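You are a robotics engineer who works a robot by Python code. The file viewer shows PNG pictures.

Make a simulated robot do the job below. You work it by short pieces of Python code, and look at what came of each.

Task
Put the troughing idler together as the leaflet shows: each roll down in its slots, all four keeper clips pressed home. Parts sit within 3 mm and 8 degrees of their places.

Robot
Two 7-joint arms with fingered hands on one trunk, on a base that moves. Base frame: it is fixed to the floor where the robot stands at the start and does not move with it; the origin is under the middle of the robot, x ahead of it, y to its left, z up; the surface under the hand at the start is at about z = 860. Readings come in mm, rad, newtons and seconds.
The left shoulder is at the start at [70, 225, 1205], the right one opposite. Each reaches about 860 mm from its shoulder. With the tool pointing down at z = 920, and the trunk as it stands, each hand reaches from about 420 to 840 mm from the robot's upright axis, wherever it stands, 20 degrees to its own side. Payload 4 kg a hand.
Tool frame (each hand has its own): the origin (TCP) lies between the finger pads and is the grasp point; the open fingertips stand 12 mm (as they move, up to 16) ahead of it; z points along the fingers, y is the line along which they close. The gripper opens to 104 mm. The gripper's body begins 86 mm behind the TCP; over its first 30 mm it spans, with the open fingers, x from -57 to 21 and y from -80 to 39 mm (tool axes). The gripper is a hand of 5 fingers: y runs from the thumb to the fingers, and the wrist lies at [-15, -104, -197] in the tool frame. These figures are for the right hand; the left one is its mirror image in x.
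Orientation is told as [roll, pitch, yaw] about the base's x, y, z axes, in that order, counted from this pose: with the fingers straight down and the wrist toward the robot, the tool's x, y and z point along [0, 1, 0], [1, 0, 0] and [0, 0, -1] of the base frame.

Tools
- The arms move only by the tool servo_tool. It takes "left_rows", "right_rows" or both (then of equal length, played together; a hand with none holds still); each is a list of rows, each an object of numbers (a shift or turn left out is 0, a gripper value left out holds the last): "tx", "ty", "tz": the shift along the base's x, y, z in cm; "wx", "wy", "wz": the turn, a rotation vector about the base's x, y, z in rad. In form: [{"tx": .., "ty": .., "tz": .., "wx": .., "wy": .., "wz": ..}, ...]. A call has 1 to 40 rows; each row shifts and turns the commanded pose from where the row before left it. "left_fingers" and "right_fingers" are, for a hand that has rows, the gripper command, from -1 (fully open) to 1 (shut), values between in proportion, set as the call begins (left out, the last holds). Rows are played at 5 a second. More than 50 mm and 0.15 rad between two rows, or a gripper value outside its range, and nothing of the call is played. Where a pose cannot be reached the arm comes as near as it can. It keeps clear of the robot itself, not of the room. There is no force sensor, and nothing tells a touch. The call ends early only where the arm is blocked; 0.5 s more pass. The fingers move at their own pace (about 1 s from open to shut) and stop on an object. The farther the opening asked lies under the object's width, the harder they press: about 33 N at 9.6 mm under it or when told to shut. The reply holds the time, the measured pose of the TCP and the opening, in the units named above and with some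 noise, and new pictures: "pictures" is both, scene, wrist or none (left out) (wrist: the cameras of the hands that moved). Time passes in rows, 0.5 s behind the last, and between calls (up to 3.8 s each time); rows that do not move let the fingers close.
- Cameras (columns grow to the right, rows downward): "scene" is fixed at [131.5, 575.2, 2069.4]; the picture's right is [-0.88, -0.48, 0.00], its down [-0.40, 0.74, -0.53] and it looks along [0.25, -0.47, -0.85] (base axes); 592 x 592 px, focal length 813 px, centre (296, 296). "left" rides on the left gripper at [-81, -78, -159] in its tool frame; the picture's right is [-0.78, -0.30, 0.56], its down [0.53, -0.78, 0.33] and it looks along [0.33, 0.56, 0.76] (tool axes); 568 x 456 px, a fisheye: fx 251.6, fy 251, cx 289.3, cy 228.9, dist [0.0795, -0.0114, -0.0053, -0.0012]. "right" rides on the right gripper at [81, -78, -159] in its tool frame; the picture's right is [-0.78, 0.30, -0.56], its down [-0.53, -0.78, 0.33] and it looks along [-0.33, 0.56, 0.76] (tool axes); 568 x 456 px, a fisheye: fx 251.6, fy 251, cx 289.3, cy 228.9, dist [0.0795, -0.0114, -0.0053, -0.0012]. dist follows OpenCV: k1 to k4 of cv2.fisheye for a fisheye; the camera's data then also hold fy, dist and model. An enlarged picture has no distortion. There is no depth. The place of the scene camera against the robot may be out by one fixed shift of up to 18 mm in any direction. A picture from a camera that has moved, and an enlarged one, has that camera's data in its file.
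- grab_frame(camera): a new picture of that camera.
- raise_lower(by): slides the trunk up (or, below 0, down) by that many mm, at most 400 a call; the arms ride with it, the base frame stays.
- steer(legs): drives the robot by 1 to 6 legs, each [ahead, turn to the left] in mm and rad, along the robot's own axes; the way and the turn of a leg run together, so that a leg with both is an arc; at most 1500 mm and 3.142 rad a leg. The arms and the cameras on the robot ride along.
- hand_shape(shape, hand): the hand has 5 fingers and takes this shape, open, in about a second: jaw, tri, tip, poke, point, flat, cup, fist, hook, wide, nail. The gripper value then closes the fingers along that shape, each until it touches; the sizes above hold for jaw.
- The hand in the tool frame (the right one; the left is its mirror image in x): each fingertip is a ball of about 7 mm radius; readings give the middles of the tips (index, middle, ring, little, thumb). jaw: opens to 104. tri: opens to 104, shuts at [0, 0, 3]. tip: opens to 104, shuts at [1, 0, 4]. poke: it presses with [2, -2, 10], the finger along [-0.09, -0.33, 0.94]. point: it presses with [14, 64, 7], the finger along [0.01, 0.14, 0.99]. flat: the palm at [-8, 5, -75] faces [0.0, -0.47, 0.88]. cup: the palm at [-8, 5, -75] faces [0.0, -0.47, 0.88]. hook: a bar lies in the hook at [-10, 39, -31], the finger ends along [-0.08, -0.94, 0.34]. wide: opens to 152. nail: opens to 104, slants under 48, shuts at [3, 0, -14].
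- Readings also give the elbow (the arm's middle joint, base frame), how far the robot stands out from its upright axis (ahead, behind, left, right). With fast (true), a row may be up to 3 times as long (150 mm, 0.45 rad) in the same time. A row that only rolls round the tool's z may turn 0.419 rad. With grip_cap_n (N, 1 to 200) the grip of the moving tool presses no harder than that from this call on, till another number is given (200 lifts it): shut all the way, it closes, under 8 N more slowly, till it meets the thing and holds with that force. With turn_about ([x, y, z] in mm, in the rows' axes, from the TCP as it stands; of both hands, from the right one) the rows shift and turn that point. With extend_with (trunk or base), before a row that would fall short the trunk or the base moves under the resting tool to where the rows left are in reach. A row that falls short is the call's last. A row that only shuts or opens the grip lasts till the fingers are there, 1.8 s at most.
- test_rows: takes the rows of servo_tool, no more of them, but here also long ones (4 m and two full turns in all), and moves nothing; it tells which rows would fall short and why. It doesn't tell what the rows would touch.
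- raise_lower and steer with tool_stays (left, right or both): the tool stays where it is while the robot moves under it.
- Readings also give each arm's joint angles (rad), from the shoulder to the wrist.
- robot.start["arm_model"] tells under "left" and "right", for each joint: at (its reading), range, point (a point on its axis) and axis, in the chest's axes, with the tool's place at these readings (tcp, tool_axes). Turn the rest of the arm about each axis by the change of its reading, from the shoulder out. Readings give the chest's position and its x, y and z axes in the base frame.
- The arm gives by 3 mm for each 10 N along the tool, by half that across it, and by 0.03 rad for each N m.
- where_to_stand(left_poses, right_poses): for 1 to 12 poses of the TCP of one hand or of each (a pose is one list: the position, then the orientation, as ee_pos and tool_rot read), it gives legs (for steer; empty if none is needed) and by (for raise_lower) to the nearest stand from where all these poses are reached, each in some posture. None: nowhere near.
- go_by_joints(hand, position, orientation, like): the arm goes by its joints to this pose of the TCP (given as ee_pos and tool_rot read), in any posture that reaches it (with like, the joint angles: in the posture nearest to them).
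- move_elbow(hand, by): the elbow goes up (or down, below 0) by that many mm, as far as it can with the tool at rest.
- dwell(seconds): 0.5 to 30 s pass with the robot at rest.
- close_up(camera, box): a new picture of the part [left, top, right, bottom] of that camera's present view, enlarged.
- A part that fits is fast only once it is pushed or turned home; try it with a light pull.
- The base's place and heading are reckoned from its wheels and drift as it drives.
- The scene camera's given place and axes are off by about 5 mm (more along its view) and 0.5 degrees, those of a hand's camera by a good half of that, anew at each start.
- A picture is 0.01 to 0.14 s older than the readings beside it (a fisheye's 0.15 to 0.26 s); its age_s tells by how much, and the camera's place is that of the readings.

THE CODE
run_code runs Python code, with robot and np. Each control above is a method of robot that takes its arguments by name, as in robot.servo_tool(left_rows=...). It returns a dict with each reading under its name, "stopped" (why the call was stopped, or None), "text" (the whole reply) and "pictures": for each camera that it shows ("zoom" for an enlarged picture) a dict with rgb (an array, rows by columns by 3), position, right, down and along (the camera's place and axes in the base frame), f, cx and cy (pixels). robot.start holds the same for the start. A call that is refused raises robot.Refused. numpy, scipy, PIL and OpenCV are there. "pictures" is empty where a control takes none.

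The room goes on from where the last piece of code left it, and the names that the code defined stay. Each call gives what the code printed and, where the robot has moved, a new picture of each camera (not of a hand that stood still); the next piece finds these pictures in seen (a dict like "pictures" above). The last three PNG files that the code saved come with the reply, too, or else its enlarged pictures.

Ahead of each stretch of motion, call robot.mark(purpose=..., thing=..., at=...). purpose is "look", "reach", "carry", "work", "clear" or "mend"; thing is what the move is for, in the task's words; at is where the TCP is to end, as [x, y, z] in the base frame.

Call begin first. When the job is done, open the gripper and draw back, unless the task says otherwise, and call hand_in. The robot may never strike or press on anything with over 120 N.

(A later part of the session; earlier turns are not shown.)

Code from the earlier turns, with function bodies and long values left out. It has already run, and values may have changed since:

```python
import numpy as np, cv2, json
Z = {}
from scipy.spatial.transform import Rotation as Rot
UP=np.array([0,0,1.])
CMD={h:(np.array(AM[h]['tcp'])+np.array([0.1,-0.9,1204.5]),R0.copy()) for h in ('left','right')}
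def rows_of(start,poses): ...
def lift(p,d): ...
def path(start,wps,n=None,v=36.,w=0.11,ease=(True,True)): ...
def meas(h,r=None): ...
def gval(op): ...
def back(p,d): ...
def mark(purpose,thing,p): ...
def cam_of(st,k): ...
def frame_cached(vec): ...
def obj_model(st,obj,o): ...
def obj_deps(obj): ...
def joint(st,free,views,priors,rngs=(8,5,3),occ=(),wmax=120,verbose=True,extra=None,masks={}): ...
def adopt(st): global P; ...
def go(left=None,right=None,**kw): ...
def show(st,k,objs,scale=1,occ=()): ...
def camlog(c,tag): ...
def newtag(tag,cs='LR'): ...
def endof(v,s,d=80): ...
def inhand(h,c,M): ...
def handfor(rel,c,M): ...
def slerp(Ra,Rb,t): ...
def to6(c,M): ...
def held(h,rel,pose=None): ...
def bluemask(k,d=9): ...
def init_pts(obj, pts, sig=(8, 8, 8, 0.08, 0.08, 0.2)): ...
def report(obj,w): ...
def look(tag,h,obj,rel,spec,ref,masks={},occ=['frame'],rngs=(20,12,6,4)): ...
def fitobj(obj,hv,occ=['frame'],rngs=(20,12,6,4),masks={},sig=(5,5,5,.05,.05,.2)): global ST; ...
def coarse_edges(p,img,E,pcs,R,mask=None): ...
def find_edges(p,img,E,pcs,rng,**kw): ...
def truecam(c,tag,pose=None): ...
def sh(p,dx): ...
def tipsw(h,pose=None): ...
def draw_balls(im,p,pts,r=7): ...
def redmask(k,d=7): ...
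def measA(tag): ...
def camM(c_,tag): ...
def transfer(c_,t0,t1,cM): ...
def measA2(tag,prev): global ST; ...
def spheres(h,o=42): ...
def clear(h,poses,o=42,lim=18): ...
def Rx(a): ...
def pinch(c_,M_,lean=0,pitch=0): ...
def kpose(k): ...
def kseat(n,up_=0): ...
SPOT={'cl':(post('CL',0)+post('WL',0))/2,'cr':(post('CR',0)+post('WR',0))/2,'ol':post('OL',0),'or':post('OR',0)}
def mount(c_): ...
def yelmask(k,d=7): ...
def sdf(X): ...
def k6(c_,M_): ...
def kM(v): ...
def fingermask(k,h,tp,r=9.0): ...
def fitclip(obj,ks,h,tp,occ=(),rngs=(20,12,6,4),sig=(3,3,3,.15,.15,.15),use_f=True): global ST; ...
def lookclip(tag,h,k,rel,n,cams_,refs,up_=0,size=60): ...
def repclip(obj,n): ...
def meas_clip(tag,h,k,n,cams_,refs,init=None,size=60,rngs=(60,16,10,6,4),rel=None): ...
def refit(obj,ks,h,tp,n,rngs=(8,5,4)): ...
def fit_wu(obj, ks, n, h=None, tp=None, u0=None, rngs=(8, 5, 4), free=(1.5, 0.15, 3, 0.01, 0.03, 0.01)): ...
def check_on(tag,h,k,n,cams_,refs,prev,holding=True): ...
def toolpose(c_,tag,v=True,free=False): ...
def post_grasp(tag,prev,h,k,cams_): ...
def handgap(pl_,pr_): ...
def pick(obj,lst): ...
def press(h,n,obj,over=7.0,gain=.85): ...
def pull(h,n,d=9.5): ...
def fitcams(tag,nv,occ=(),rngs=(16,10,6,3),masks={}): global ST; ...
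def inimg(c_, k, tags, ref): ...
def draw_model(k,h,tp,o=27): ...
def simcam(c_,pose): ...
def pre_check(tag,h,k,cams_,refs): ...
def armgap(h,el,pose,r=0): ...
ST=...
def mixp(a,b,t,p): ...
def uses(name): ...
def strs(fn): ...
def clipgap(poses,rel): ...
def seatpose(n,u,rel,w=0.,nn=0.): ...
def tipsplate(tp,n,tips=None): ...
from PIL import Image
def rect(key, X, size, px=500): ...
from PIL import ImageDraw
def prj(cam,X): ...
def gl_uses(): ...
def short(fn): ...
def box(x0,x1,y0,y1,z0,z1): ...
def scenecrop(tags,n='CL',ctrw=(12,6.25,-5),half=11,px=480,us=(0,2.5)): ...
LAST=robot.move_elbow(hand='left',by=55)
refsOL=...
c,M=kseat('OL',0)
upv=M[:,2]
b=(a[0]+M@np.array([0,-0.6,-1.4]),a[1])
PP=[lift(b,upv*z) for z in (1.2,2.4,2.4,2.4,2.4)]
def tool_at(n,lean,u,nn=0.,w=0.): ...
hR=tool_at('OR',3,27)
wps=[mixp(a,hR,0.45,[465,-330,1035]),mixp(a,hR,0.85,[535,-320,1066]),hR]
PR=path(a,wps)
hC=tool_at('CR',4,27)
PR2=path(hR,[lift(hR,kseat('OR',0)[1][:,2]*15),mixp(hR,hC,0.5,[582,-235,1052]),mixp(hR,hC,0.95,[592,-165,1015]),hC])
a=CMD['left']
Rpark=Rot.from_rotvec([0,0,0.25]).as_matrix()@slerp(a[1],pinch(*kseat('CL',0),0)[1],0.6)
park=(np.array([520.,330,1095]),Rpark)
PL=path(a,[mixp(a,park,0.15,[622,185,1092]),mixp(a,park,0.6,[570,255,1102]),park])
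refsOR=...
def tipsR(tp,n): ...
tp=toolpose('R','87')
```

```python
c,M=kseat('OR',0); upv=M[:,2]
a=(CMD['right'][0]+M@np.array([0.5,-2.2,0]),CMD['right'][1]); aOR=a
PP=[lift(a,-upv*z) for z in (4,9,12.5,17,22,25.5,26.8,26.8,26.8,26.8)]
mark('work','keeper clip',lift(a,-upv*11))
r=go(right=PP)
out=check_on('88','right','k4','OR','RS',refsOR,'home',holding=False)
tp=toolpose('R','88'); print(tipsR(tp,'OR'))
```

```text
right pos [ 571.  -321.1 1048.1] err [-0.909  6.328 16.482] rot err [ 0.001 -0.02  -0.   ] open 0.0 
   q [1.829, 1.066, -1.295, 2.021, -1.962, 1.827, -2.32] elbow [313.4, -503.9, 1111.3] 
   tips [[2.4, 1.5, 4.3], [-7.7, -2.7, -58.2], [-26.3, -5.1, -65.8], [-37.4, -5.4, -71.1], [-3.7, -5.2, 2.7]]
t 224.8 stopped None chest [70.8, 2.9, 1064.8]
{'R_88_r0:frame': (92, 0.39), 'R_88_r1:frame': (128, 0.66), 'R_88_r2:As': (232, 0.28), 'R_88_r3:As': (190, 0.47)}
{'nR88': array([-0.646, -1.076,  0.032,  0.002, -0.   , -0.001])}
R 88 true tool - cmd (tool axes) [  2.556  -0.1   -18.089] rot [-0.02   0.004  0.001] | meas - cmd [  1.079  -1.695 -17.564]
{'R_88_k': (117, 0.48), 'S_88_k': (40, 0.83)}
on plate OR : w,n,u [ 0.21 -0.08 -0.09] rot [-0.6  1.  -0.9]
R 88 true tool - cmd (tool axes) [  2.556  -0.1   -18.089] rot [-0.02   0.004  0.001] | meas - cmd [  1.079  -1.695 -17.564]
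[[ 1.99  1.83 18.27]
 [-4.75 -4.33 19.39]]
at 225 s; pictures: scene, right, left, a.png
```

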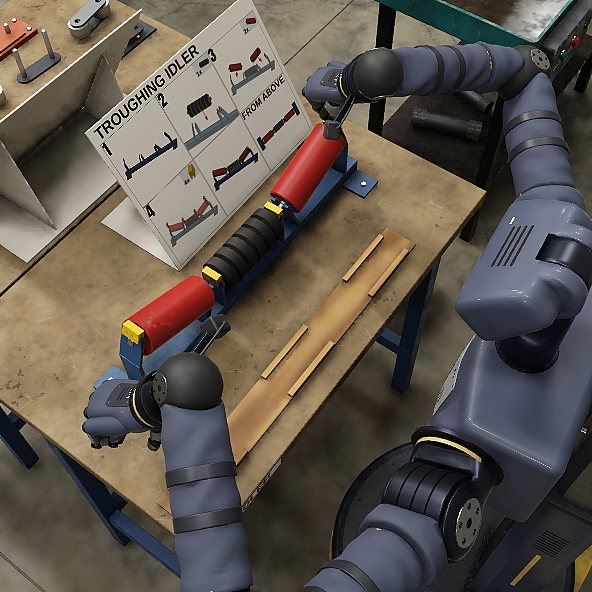

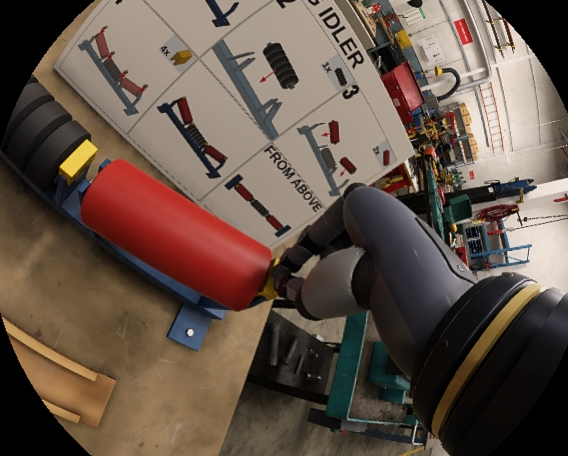

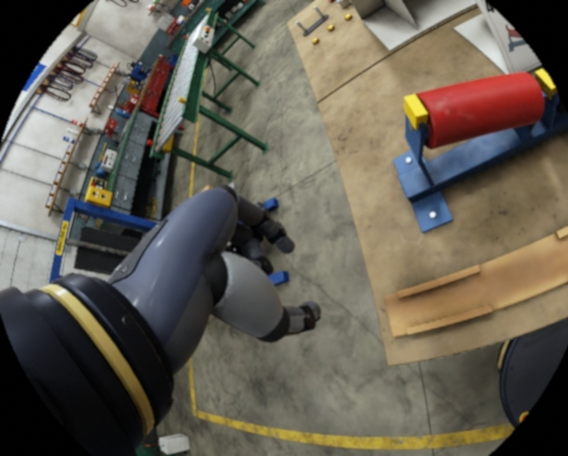

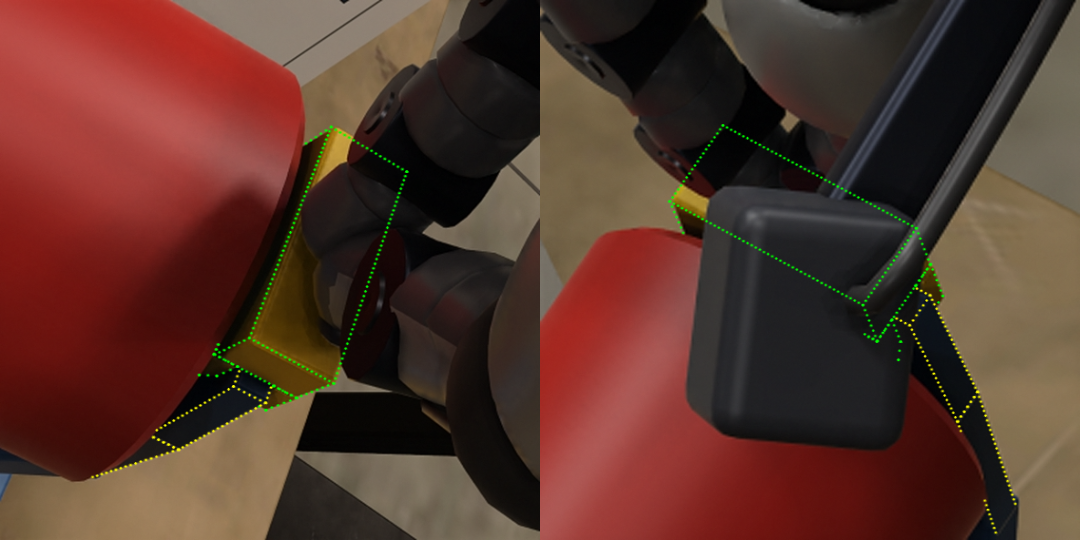

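```python
t87=tipsplate(toolpose('R','87'),'OR',[[0,0,3.5]])[0]+np.array([0.5,-2.2,0]); print(t87)
b=(aOR[0]+M@(np.array([0.3,-0.3,7.0])-t87),aOR[1])
a=CMD['right']
PP=[lift(a,upv*z) for z in (8,15,20.5)]
mark('work','keeper clip',PP[-1])
r=go(right=PP)
a=CMD['right']; d=b[0]-a[0]
mark('reach','keeper clip',b)
r=go(right=[a,a,a,(a[0]+d*0.3,a[1]),(a[0]+d*0.75,a[1]),b,b],rf_=gval(40))
out=check_on('89','right','k4','OR','RS',refsOR,'home',holding=False)
tp=toolpose('R','89'); print(tipsR(tp,'OR'))
```

```text
R 87 true tool - cmd (tool axes) [  3.906  -0.399 -28.177] rot [ 0.001 -0.001 -0.002] | meas - cmd [  1.079  -1.695 -17.564]
[ 0.6  -2.   29.04]
right pos [ 572.2 -320.2 1053.1] err [-0.587  0.275  2.218] rot err [-0.002  0.001  0.001] open 0.0 
   q [1.845, 1.038, -1.292, 1.997, -1.944, 1.859, -2.327] elbow [321.3, -498.5, 1120.4] 
   tips [[3.3, 2.6, 4.5], [-7.7, -2.7, -58.2], [-25.0, -3.7, -65.5], [-37.4, -5.4, -71.1], [-3.7, -5.2, 2.7]]
t 226.4 stopped None chest [72.4, -0.1, 1063.1]
right pos [ 572.6 -324.  1035.9] err [0.585 0.191 0.39 ] rot err [-0.002  0.001  0.001] open 39.9 
   q [1.813, 1.063, -1.302, 2.026, -1.963, 1.831, -2.313] elbow [311.9, -501.9, 1112.5] 
   tips [[0.1, 26.8, 4.5], [-8.3, -4.5, -46.6], [-25.4, -7.0, -55.1], [-35.8, -7.7, -62.0], [0.6, -28.0, 3.0]]
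t 228.9 stopped None chest [72.5, -0.1, 1063.1]
{'R_89_r0:frame': (62, 1.04), 'R_89_r1:frame': (122, 0.82), 'R_89_r2:As': (230, 0.36), 'R_89_r3:As': (177, 0.55)}
{'nR89': array([-1.79 , -1.436, -1.391,  0.002, -0.002, -0.003])}
R 89 true tool - cmd (tool axes) [ 2.698  0.999 -3.006] rot [ 0.001 -0.001 -0.004] | meas - cmd [ 0.138  0.556 -0.45 ]
{'R_89_k': (156, 0.6), 'S_89_k': (56, 1.09)}
on plate OR : w,n,u [-0.13  0.11  0.85] rot [-1.3  0.9 -1.1]
R 89 true tool - cmd (tool axes) [ 2.698  0.999 -3.006] rot [ 0.001 -0.001 -0.004] | meas - cmd [ 0.138  0.556 -0.45 ]
[[ 28.     2.26   7.6 ]
 [-26.8    2.47   9.14]]
at 229 s; pictures: scene, right, left, a.png
```

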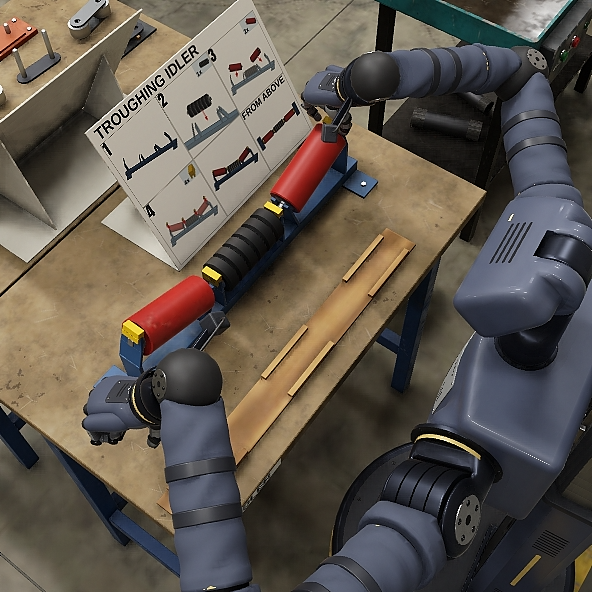

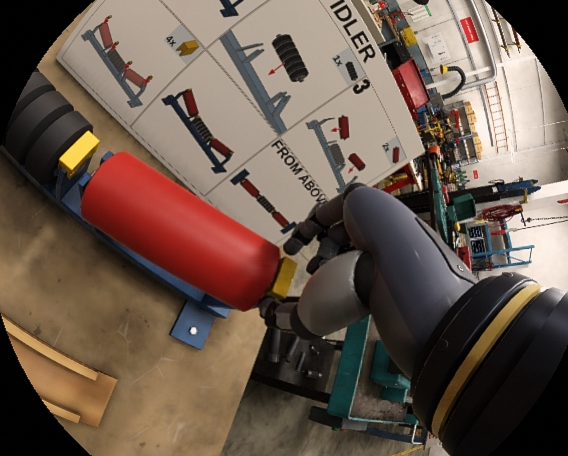

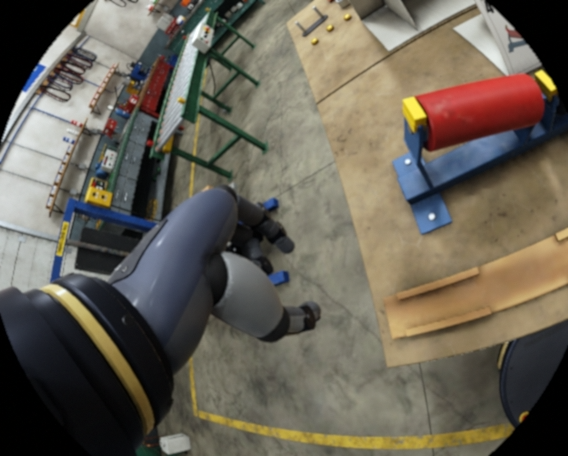

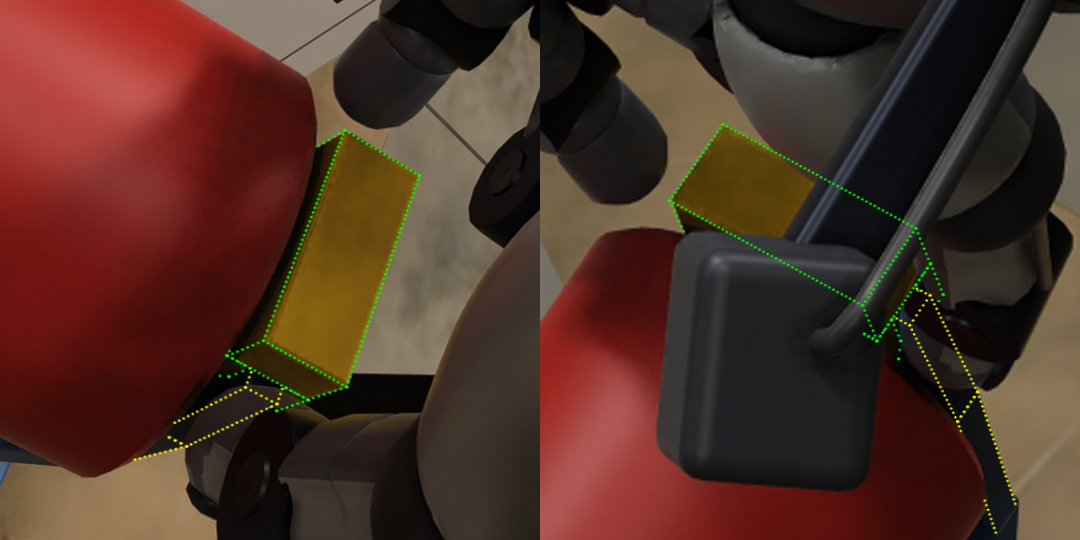

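```python
a=CMD['right']; b=(a[0]+M@np.array([-0.3,-1.5,-0.7]),a[1])
mark('work','keeper clip',lift(b,upv*2.6))
r=go(right=[b,b,b,b,b],rf_=1.0,grip_cap_n=20)
out=check_on('90','right','k4','OR','RS',refsOR,'home',holding=True)
tp=toolpose('R','90'); print(tipsR(tp,'OR'))
r=go(right=[lift(b,upv*z) for z in (1.3,2.6,2.6,2.6,2.6)])
out=check_on('91','right','k4','OR','RS',refsOR,'home',holding=True)
tp=toolpose('R','91'); print(tipsR(tp,'OR'))
```

```text
right pos [ 571.5 -324.7 1035. ] err [-0.011  1.09  -0.365] rot err [-0.002  0.001  0.001] open 26.4 
   q [1.813, 1.068, -1.302, 2.03, -1.963, 1.829, -2.314] elbow [308.3, -507.2, 1110.1] 
   tips [[-0.1, 20.5, 4.3], [-7.7, -3.5, -51.1], [-24.8, -6.7, -59.9], [-35.7, -7.9, -67.6], [-0.4, -21.9, 2.3]]
t 230.4 stopped None chest [72.2, -0.1, 1063.1]
{'R_90_r0:frame': (60, 0.96), 'R_90_r1:frame': (116, 0.75), 'R_90_r2:As': (229, 0.29), 'R_90_r3:As': (178, 0.49)}
{'nR90': array([-0.497, -1.733, -1.474,  0.002, -0.001, -0.003])}
R 90 true tool - cmd (tool axes) [ 2.923  1.262 -1.96 ] rot [ 0.001 -0.002 -0.004] | meas - cmd [ 1.139 -0.147  0.033]
{'R_90_k': (62, 0.56), 'S_90_k': (30, 0.57)}
on plate OR : w,n,u [0.   0.06 0.62] rot [-0.9 -1.4 -0.4]
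R 90 true tool - cmd (tool axes) [ 2.923  1.262 -1.96 ] rot [ 0.001 -0.002 -0.004] | meas - cmd [ 1.139 -0.147  0.033]
[[ 21.66   0.81   6.05]
 [-20.74   0.24   8.06]]
right pos [ 571.5 -324.3 1035.5] err [-0.122  0.608 -2.308] rot err [0.001 0.002 0.002] open 24.9 
   q [1.813, 1.066, -1.3, 2.03, -1.962, 1.833, -2.313] elbow [311.0, -507.9, 1112.6] 
   tips [[-0.1, 20.5, 4.3], [-8.0, -1.2, -58.5], [-25.0, -4.8, -65.0], [-37.5, -6.0, -70.0], [-0.4, -21.9, 2.3]]
t 231.5 stopped None chest [73.0, -0.1, 1062.6]
{'R_91_r0:frame': (68, 0.7), 'R_91_r1:frame': (121, 0.69), 'R_91_r2:As': (228, 0.28), 'R_91_r3:As': (184, 0.54)}
{'nR91': array([-0.541, -1.407,  0.935,  0.002, -0.001, -0.003])}
R 91 true tool - cmd (tool axes) [ 3.013  1.263 -0.11 ] rot [ 0.001 -0.001 -0.005] | meas - cmd [ 1.236 -0.197  2.035]
{'R_91_k': (61, 0.69), 'S_91_k': (31, 0.43)}
on plate OR : w,n,u [0.1  0.05 0.5 ] rot [-0.7 -1.7 -0.5]
R 91 true tool - cmd (tool axes) [ 3.013  1.263 -0.11 ] rot [ 0.001 -0.001 -0.005] | meas - cmd [ 1.236 -0.197  2.035]
[[ 21.66   1.01   6.8 ]
 [-20.74   0.41   8.83]]
at 232 s; pictures: scene, right, a.png
```

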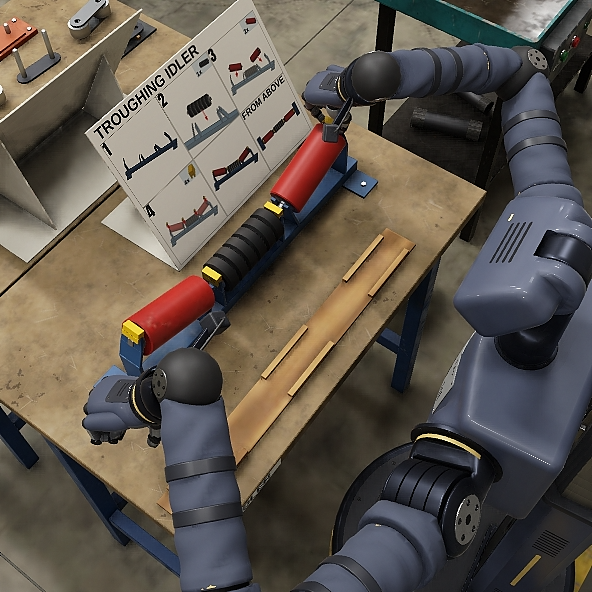

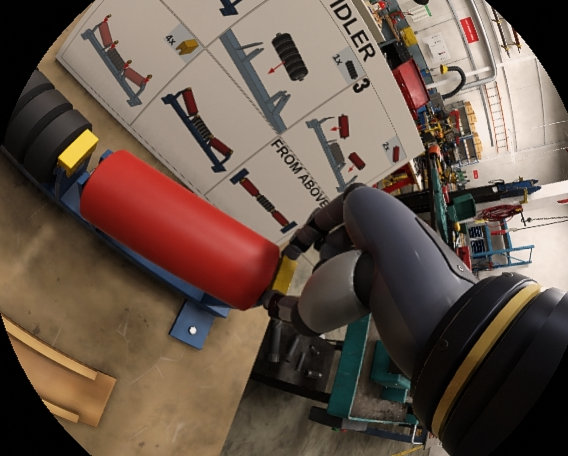

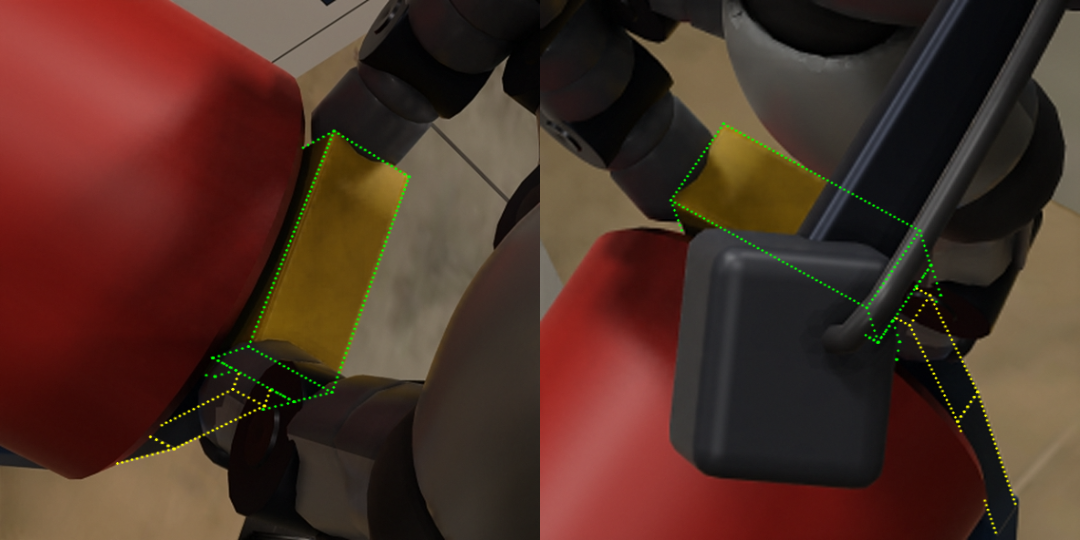

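```python
a=CMD['right']
mark('clear','keeper clip',lift(a,upv*30))
r=go(right=[lift(a,-upv*1.5),lift(a,-upv*1),lift(a,upv*9),lift(a,upv*26)],rf_=gval(42))
a=CMD['right']
hC=tool_at('CR',2,26,nn=-2.2,w=0.3)
PR2=path(a,[mixp(a,hC,0.15,[576,-290,1068]),mixp(a,hC,0.5,[582,-235,1054]),mixp(a,hC,0.95,[592,-167,1016]),hC])
print(clear('right',PR2,20,lim=25))
mark('reach','keeper clip',hC)
r=go(right=PR2+[hC,hC],rf_=1.0,grip_cap_n=20)
refsCR=[('R',SPOT['cr']-UP*15,75,'frame'),('R',SPOT['cl'],70,'frame'),('R',endof(ST['Cs'],1,40),70,'Cs'),('R',endof(ST['Cs'],-1,40),70,'Cs')]
out=check_on('92','right','k3','CR','RS',refsCR,'home',holding=False)
tp=toolpose('R','92'); print(tipsR(tp,'CR'),tipsplate(tp,'CR',[[0,0,3.5]]))
```

```text
right pos [ 572.1 -314.4 1063.6] err [-0.636  1.689  1.359] rot err [-0.     0.001  0.001] open 42.8 
   q [1.861, 1.012, -1.278, 1.977, -1.934, 1.883, -2.328] elbow [323.4, -496.3, 1125.3] 
   tips [[0.1, 28.7, 3.9], [-8.9, -4.5, -48.5], [-25.5, -7.0, -60.1], [-37.6, -7.8, -64.6], [0.0, -30.4, 2.8]]
t 232.8 stopped None chest [72.5, 0.2, 1063.8]
{'itip-As': 15.1, 'ttip-As': 15.3, 'itip-Cs': 14.4, 'itip-WR': 17.2, 'ttip-Cs': 15.0, 'ttip-WR': 18.0, 'index-As': 19.6, 'thumb-As': 18.8, 'itip-CR': 19.1, 'ttip-CR': 20.1, 'index-Cs': 21.1, 'index-WR': 24.4, 'thumb-Cs': 21.9, 'thumb-WR': 24.8}
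right pos [ 592.4 -156.5  996.3] err [-0.803  0.743  2.673] rot err [-0.001  0.003 -0.001] open 0.3 
   q [1.751, 0.789, -1.349, 2.028, -1.927, 1.651, -1.826] elbow [383.5, -443.6, 1110.7] 
   tips [[1.8, 2.9, 3.7], [-9.0, -3.8, -50.1], [-25.1, -7.0, -58.0], [-36.4, -7.4, -64.5], [-1.0, -5.7, 2.4]]
t 235.3 stopped None chest [74.0, 0.5, 1061.1]
{'R_92_r0:frame': (232, 0.85), 'R_92_r1:frame': (170, 0.66), 'R_92_r2:Cs': (225, 0.27), 'R_92_r3:Cs': (233, 0.16)}
{'nR92': array([-0.022, -0.377, -0.342, -0.   ,  0.002, -0.001])}
R 92 true tool - cmd (tool axes) [ 2.537  0.022 -3.825] rot [-0.001 -0.002  0.001] | meas - cmd [ 0.73  -0.889 -2.65 ]
{'R_92_k': (146, 0.74), 'S_92_k': (151, 0.74)}
on plate CR : w,n,u [-0.33  0.27  0.89] rot [-1.8  0.5  1. ]
R 92 true tool - cmd (tool axes) [ 2.537  0.022 -3.825] rot [-0.001 -0.002  0.001] | meas - cmd [ 0.73  -0.889 -2.65 ]
[[ 3.23  1.98 30.27]
 [-5.38 -0.85 31.47]] [[ 0.32  0.18 30.41]]
at 236 s; pictures: scene, right, a.png
```

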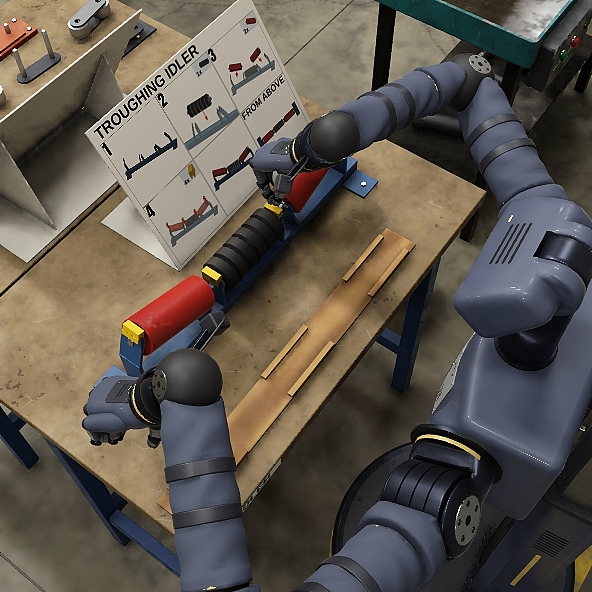

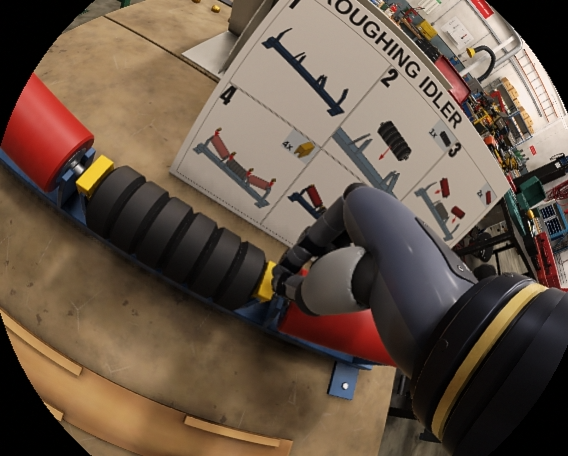

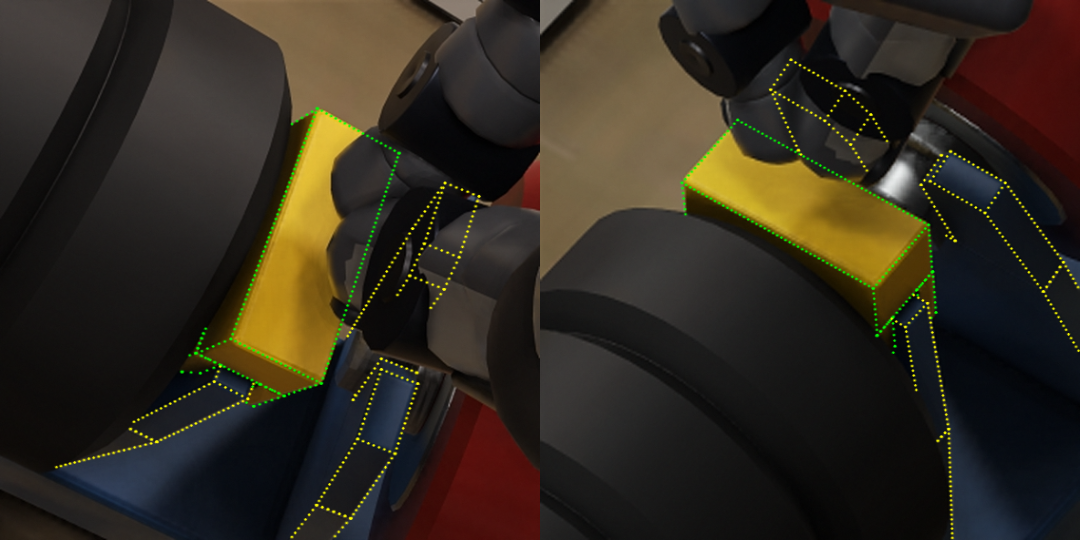

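```python
c,M=kseat('CR',0); upv=M[:,2]
t92=tipsplate(tp,'CR',[[0,0,3.5]])[0]+np.array([0,-1.7,0])
a=(CMD['right'][0]+M@np.array([0,-1.7,0]),CMD['right'][1]); aCR=a
PP=[lift(a,-upv*z) for z in (4,9,13,17.5,22.5,26,27.3,27.3,27.3,27.3)]
mark('work','keeper clip',lift(a,-upv*11))
r=go(right=PP)
out=check_on('93','right','k3','CR','RS',refsCR,'home',holding=False)
tp=toolpose('R','93'); print(tipsR(tp,'CR'))
```

```text
right pos [ 592.4 -156.3  986.1] err [-0.59   2.63  19.773] rot err [ 0.007 -0.018 -0.003] open 0.3 
   q [1.721, 0.805, -1.36, 2.053, -1.97, 1.623, -1.808] elbow [381.2, -450.1, 1102.6] 
   tips [[1.8, 2.9, 3.7], [-9.2, -2.3, -58.9], [-25.1, -5.1, -64.8], [-37.4, -6.5, -70.3], [-2.9, -4.2, 1.7]]
t 237.9 stopped None chest [68.9, 0.8, 1062.1]
{'R_93_r0:frame': (238, 0.95), 'R_93_r1:frame': (167, 0.52), 'R_93_r2:Cs': (211, 0.34), 'R_93_r3:Cs': (224, 0.49)}
{'nR93': array([-1.415, -2.461,  0.284,  0.   ,  0.002, -0.002])}
R 93 true tool - cmd (tool axes) [  3.96   -0.625 -20.226] rot [-0.018  0.008  0.003] | meas - cmd [  3.224  -0.914 -19.673]
{'R_93_k': (141, 0.64), 'S_93_k': (134, 0.52)}
on plate CR : w,n,u [-0.32  0.26  0.67] rot [-1.4  0.4  1. ]
R 93 true tool - cmd (tool axes) [  3.96   -0.625 -20.226] rot [-0.018  0.008  0.003] | meas - cmd [  3.224  -0.914 -19.673]
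[[ 2.65  1.16 19.48]
 [-4.5  -3.6  21.15]]
at 238 s; pictures: scene, right, left, a.png
```

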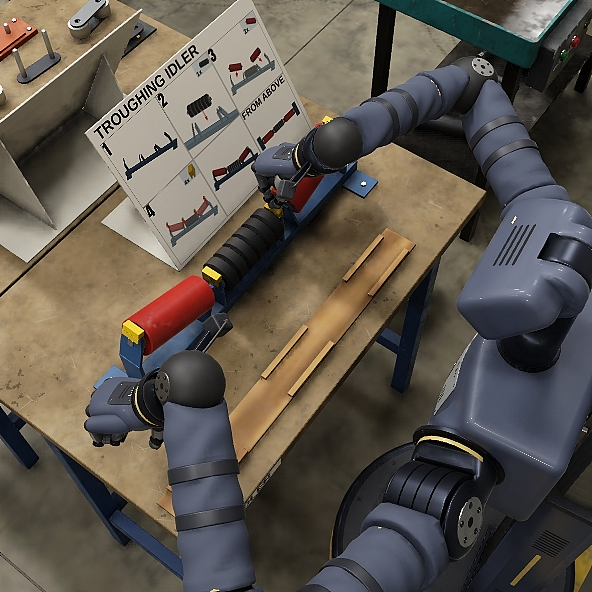

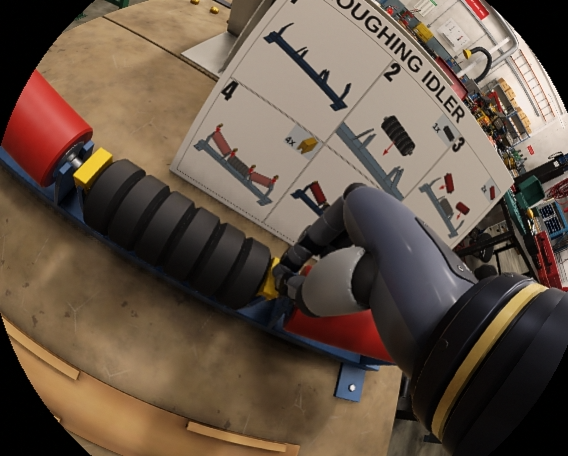

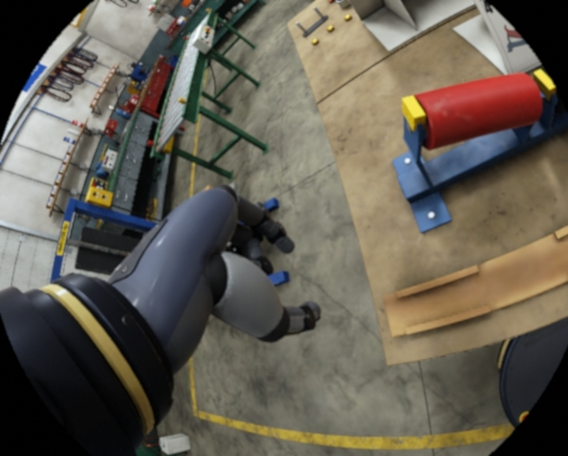

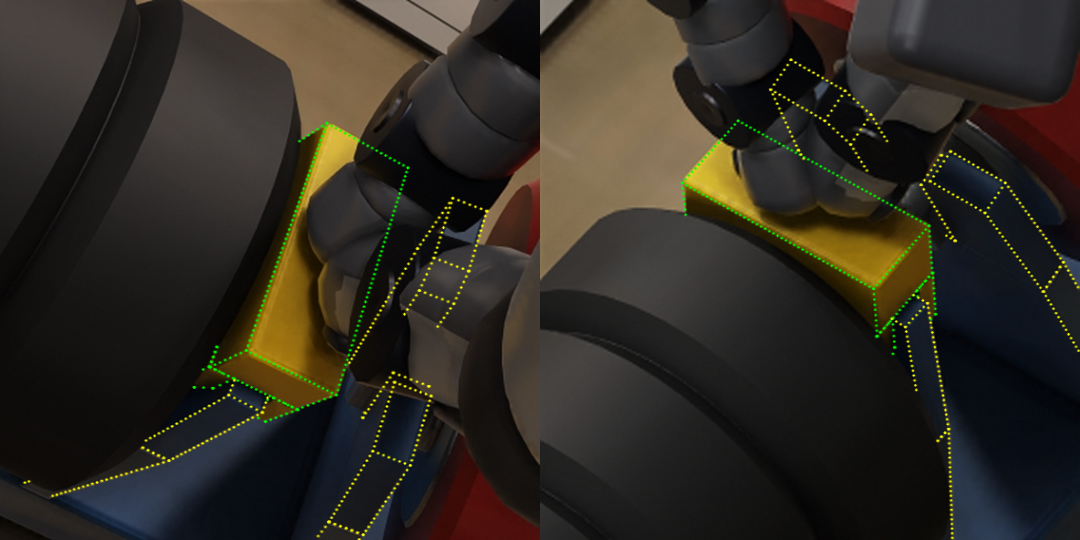

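```python
b=(aCR[0]+M@(np.array([0.2,-0.2,8.6])-t92),aCR[1])
a=CMD['right']
PP=[lift(a,upv*z) for z in (8,15.5,21)]
mark('work','keeper clip',PP[-1])
r=go(right=PP)
a=CMD['right']; d=b[0]-a[0]
print(clear('right',[b],40,lim=12))
mark('reach','keeper clip',b)
r=go(right=[a,a,a,(a[0]+d*0.3,a[1]),(a[0]+d*0.75,a[1]),b,b],rf_=gval(40))
out=check_on('94','right','k3','CR','RS',refsCR,'home',holding=False)
tp=toolpose('R','94'); print(tipsR(tp,'CR'))
```

```text
right pos [ 591.5 -156.9  988.9] err [-1.49   2.03   1.573] rot err [-0.001  0.002 -0.   ] open 0.3 
   q [1.745, 0.799, -1.372, 2.042, -1.941, 1.63, -1.815] elbow [384.1, -445.7, 1109.3] 
   tips [[1.8, 2.9, 3.7], [-9.2, -2.3, -58.9], [-25.1, -5.1, -64.8], [-37.4, -6.5, -70.3], [-2.9, -4.2, 1.7]]
t 239.0 stopped None chest [72.5, -0.4, 1063.5]
{'itip-Cs': 6.4, 'itip-CR': 2.7, 'itip-WR': 8.6, 'ttip-Cs': 6.6, 'ttip-CR': 2.9, 'ttip-WR': 8.3, 'index-Cs': 10.2, 'index-CR': 9.7, 'index-WR': 11.4, 'curl-As': 7.7, 'thumb-Cs': 10.8, 'thumb-CR': 9.6, 'thumb-WR': 10.3}
right pos [ 593.7 -155.9  971.6] err [ 0.664  1.705 -0.217] rot err [-0.001  0.    -0.002] open 39.7 
   q [1.716, 0.803, -1.389, 2.058, -1.976, 1.611, -1.798] elbow [382.3, -447.9, 1101.8] 
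   tips [[0.3, 27.2, 4.0], [-9.2, -3.5, -47.8], [-25.7, -6.7, -55.2], [-35.7, -8.7, -61.6], [-0.2, -27.8, 3.2]]
t 241.5 stopped None chest [72.8, -0.4, 1063.5]
{'R_94_r0:frame': (211, 0.7), 'R_94_r1:frame': (160, 0.6), 'R_94_r2:Cs': (211, 0.39), 'R_94_r3:Cs': (221, 0.31)}
{'nR94': array([-1.367, -0.724, -1.667,  0.   ,  0.002, -0.001])}
R 94 true tool - cmd (tool axes) [ 3.07   0.514 -2.653] rot [ 0.    -0.004  0.002] | meas - cmd [1.767 0.445 0.278]
{'R_94_k': (163, 0.52), 'S_94_k': (133, 0.79)}
on plate CR : w,n,u [-0.54  0.3   1.14] rot [-2.2  0.7  0.8]
R 94 true tool - cmd (tool axes) [ 3.07   0.514 -2.653] rot [ 0.    -0.004  0.002] | meas - cmd [1.767 0.445 0.278]
[[ 27.89   0.63   6.95]
 [-27.11   0.21   7.75]]
at 242 s; pictures: scene, right, left, a.png
```

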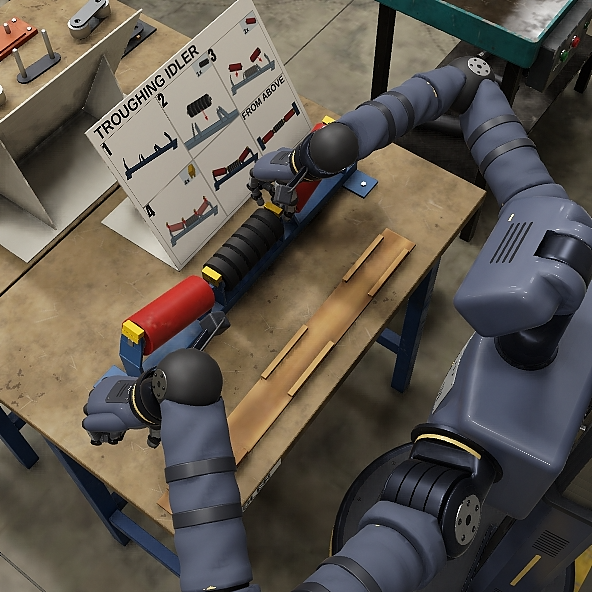

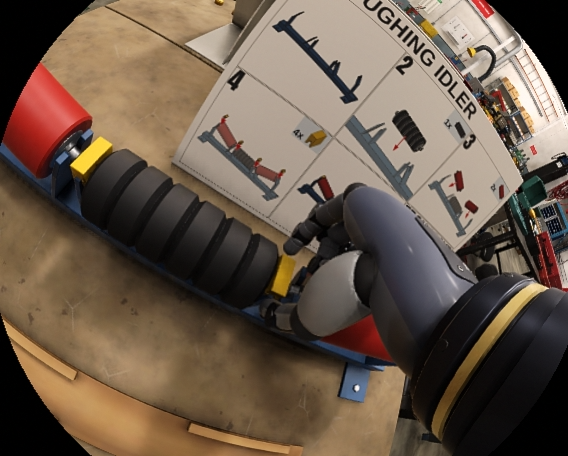

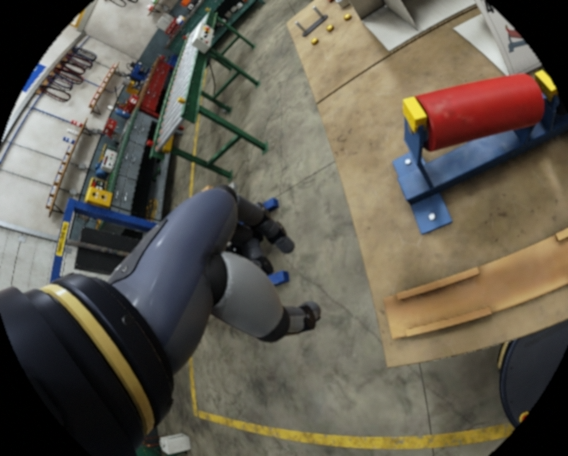

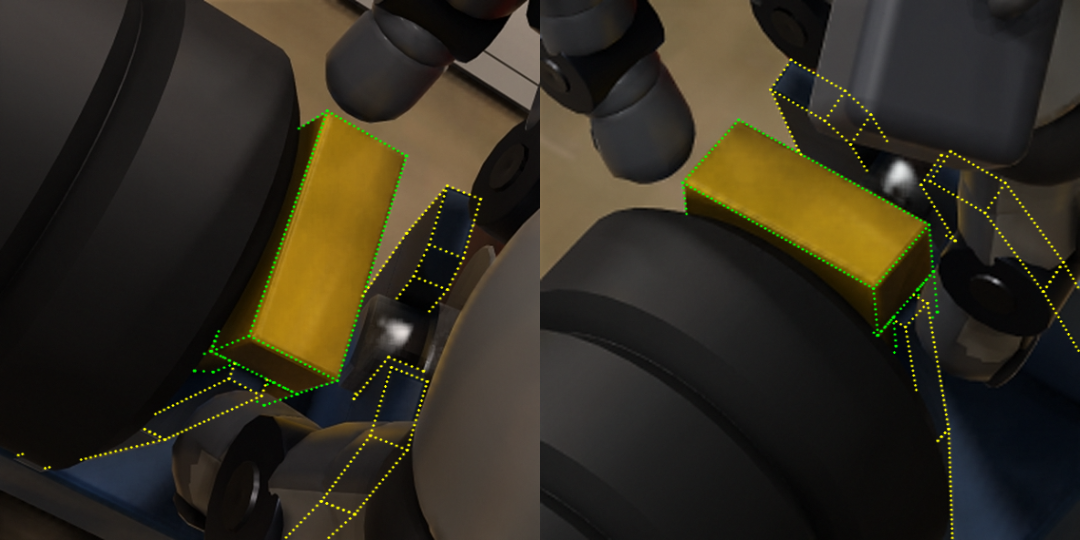

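```python
a=CMD['right']; b=(a[0]+M@np.array([-0.3,-0.3,0.6]),a[1])
mark('work','keeper clip',lift(b,upv*2.6))
r=go(right=[b,b,b,b,b],rf_=1.0,grip_cap_n=20)
out=check_on('95','right','k3','CR','RS',refsCR,'home',holding=True)
tp=toolpose('R','95'); print(tipsR(tp,'CR'))
r=go(right=[lift(b,upv*z) for z in (1.3,2.7,2.7,2.7,2.7)])
out=check_on('96','right','k3','CR','RS',refsCR,'home',holding=True)
tp=toolpose('R','96'); print(tipsR(tp,'CR'))
Image.fromarray(np.hstack([Z[f'S_{t_}_k']['rgb'][140:400,130:460] for t_ in ('93','95','96')])).resize((1980,520),Image.BICUBIC).save('b.png')
```

```text
right pos [ 593.5 -155.9  972.1] err [ 0.799  1.965 -0.317] rot err [-0.001  0.002 -0.   ] open 25.5 
   q [1.716, 0.805, -1.388, 2.058, -1.972, 1.611, -1.801] elbow [381.5, -450.2, 1103.8] 
   tips [[-0.7, 20.0, 3.6], [-8.3, -1.4, -58.4], [-25.7, -5.1, -65.0], [-36.9, -5.9, -69.1], [0.1, -21.2, 3.2]]
t 243.9 stopped None chest [74.1, 0.4, 1063.3]
{'R_95_r0:frame': (201, 0.82), 'R_95_r1:frame': (165, 0.76), 'R_95_r2:Cs': (209, 0.34), 'R_95_r3:Cs': (228, 0.39)}
{'nR95': array([-1.131, -1.001, -0.904, -0.001,  0.003,  0.001])}
R 95 true tool - cmd (tool axes) [ 3.638  1.089 -1.753] rot [ 0.001 -0.002  0.   ] | meas - cmd [2.038 0.547 0.388]
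{'R_95_k': (63, 0.5), 'S_95_k': (59, 0.53)}
on plate CR : w,n,u [-0.32  0.17  0.71] rot [-1.6  1.2  0.3]
R 95 true tool - cmd (tool axes) [ 3.638  1.089 -1.753] rot [ 0.001 -0.002  0.   ] | meas - cmd [2.038 0.547 0.388]
[[ 20.97  -0.03   7.03]
 [-20.23   0.77   7.49]]
right pos [ 591.5 -157.   978.4] err [-1.201  0.865  3.283] rot err [-0.001  0.    -0.002] open 25.5 
   q [1.724, 0.803, -1.382, 2.056, -1.965, 1.618, -1.803] elbow [383.1, -451.8, 1103.1] 
   tips [[-0.7, 20.0, 3.6], [-8.3, -1.4, -58.4], [-25.4, -3.8, -65.9], [-36.1, -4.6, -69.6], [0.1, -21.2, 3.2]]
t 245.0 stopped None chest [73.8, 0.1, 1063.4]
{'R_96_r0:frame': (223, 0.81), 'R_96_r1:frame': (165, 0.67), 'R_96_r2:Cs': (206, 0.41), 'R_96_r3:Cs': (225, 0.29)}
{'nR96': array([-0.921, -1.709, -1.17 , -0.   ,  0.001,  0.001])}
R 96 true tool - cmd (tool axes) [ 2.79   0.517 -3.41 ] rot [-0.002 -0.001  0.001] | meas - cmd [ 0.822 -1.3   -3.257]
{'R_96_k': (56, 0.81), 'S_96_k': (37, 1.1)}
on plate CR : w,n,u [-0.88  0.   -0.04] rot [-0.1 -0.7 -0.1]
R 96 true tool - cmd (tool axes) [ 2.79   0.517 -3.41 ] rot [-0.002 -0.001  0.001] | meas - cmd [ 0.822 -1.3   -3.257]
[[ 20.4   -0.95  11.41]
 [-20.8   -0.12  11.76]]
at 245 s; pictures: scene, right, a.png, b.png
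```

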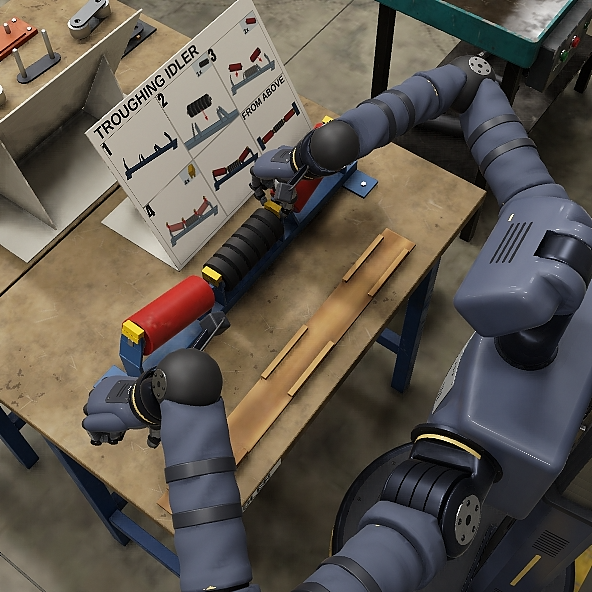

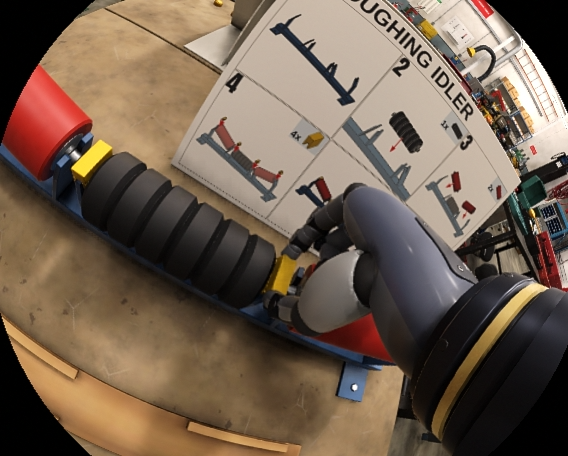

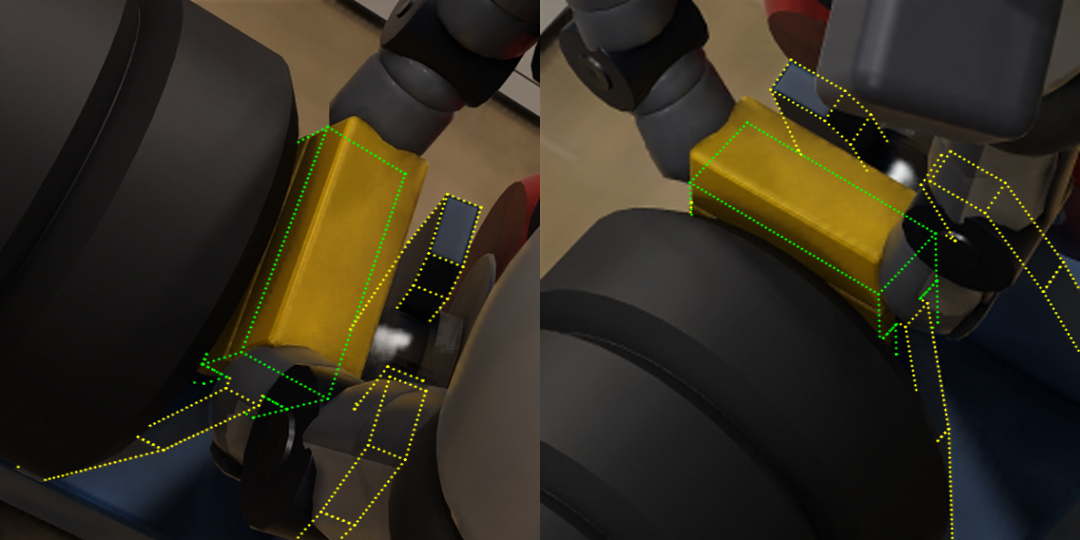

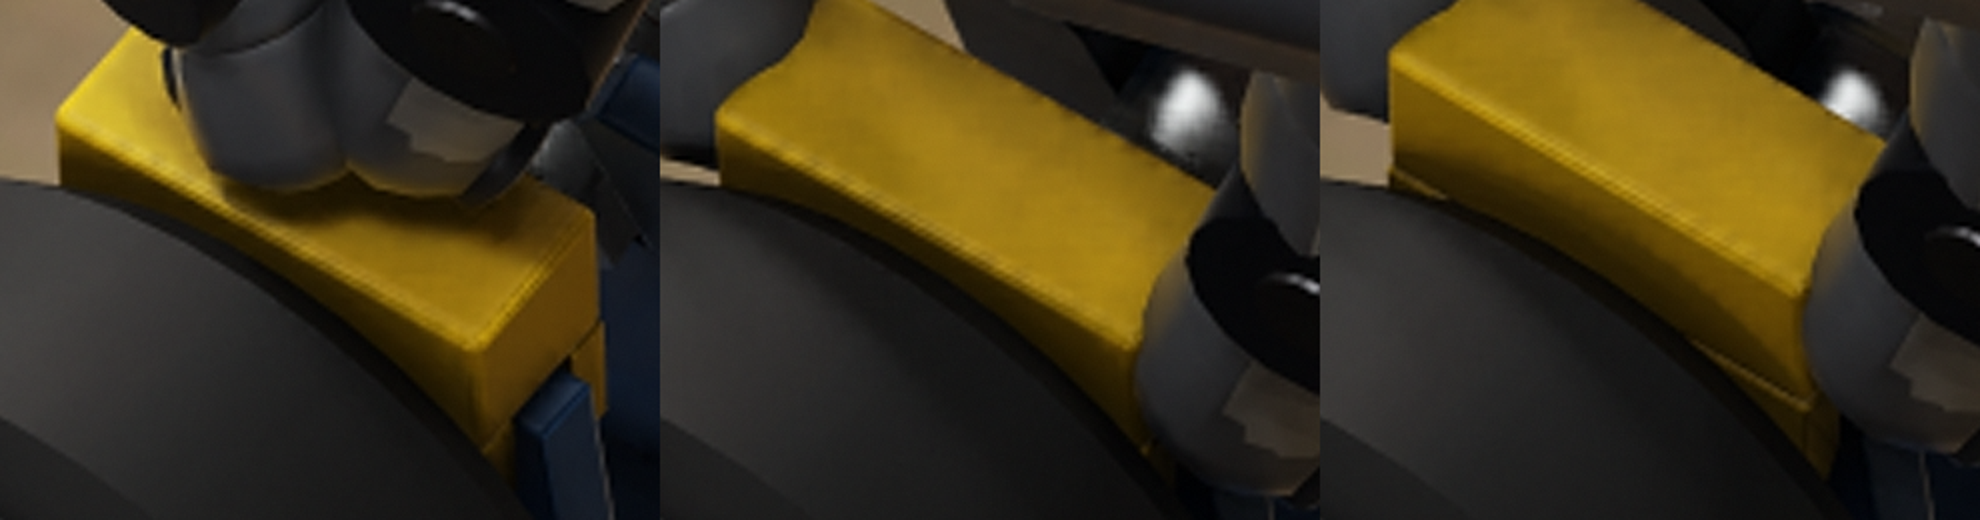

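```python
def endcrop(key,n,ctrw,half=9,px=480,lines=True):
    c,M=kseat(n,0); cam=cam_of(ST,key)
    im=(Z[key]['rgb'].astype(float)/255)**0.5*255
    ctr=prj(cam,c+M@np.array(ctrw))[0]
    hw=half*cam['f']/np.linalg.norm(c-cam['position'])
    bx=(ctr[0]-hw,ctr[1]-hw,ctr[0]+hw,ctr[1]+hw)
    I=Image.fromarray(im.astype(np.uint8)).transform((px,px),Image.EXTENT,bx,Image.BICUBIC); D=ImageDraw.Draw(I)
    if lines:
        for seg in ([[-15.6,-6.25,0],[-15.6,6.25,0]],[[-15.6,-6.25,10.3],[-15.6,6.25,10.3]]):
            A,B=(prj(cam,c+np.array(seg)@M.T)+.5-np.array(bx[:2]))*px/(2*hw)
            for t in np.linspace(0,1,9):
                x=A*(1-t)+B*t; D.ellipse([x[0]-1.2,x[1]-1.2,x[0]+1.2,x[1]+1.2],fill=(0,255,0))
    D.text((5,5),key+' '+n,fill=(255,255,255)); return np.array(I)
print([k for k in Z if k.startswith('S_4') and k.endswith('_k')])
ks_=[('S_44_k','CR') if 'S_44_k' in Z else ('S_43_k','CR'),('S_92_k','CR'),('S_93_k','CR'),('S_94_k','CR'),('R_93_k','CR'),('S_84_k','OL'),('S_87_k','OR'),('L_66_k','CL')]
ii=[endcrop(k_,n_,(-15.6,0,2),half=11) for k_,n_ in ks_]
Image.fromarray(np.vstack([np.hstack(ii[:4]),np.hstack(ii[4:])])).save('b.png')
```

```text
['S_40_k', 'S_41_k', 'S_42_k', 'S_43_k', 'S_45_k', 'S_46_k', 'S_48_k', 'S_49_k']
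at 245 s; pictures: b.png
```

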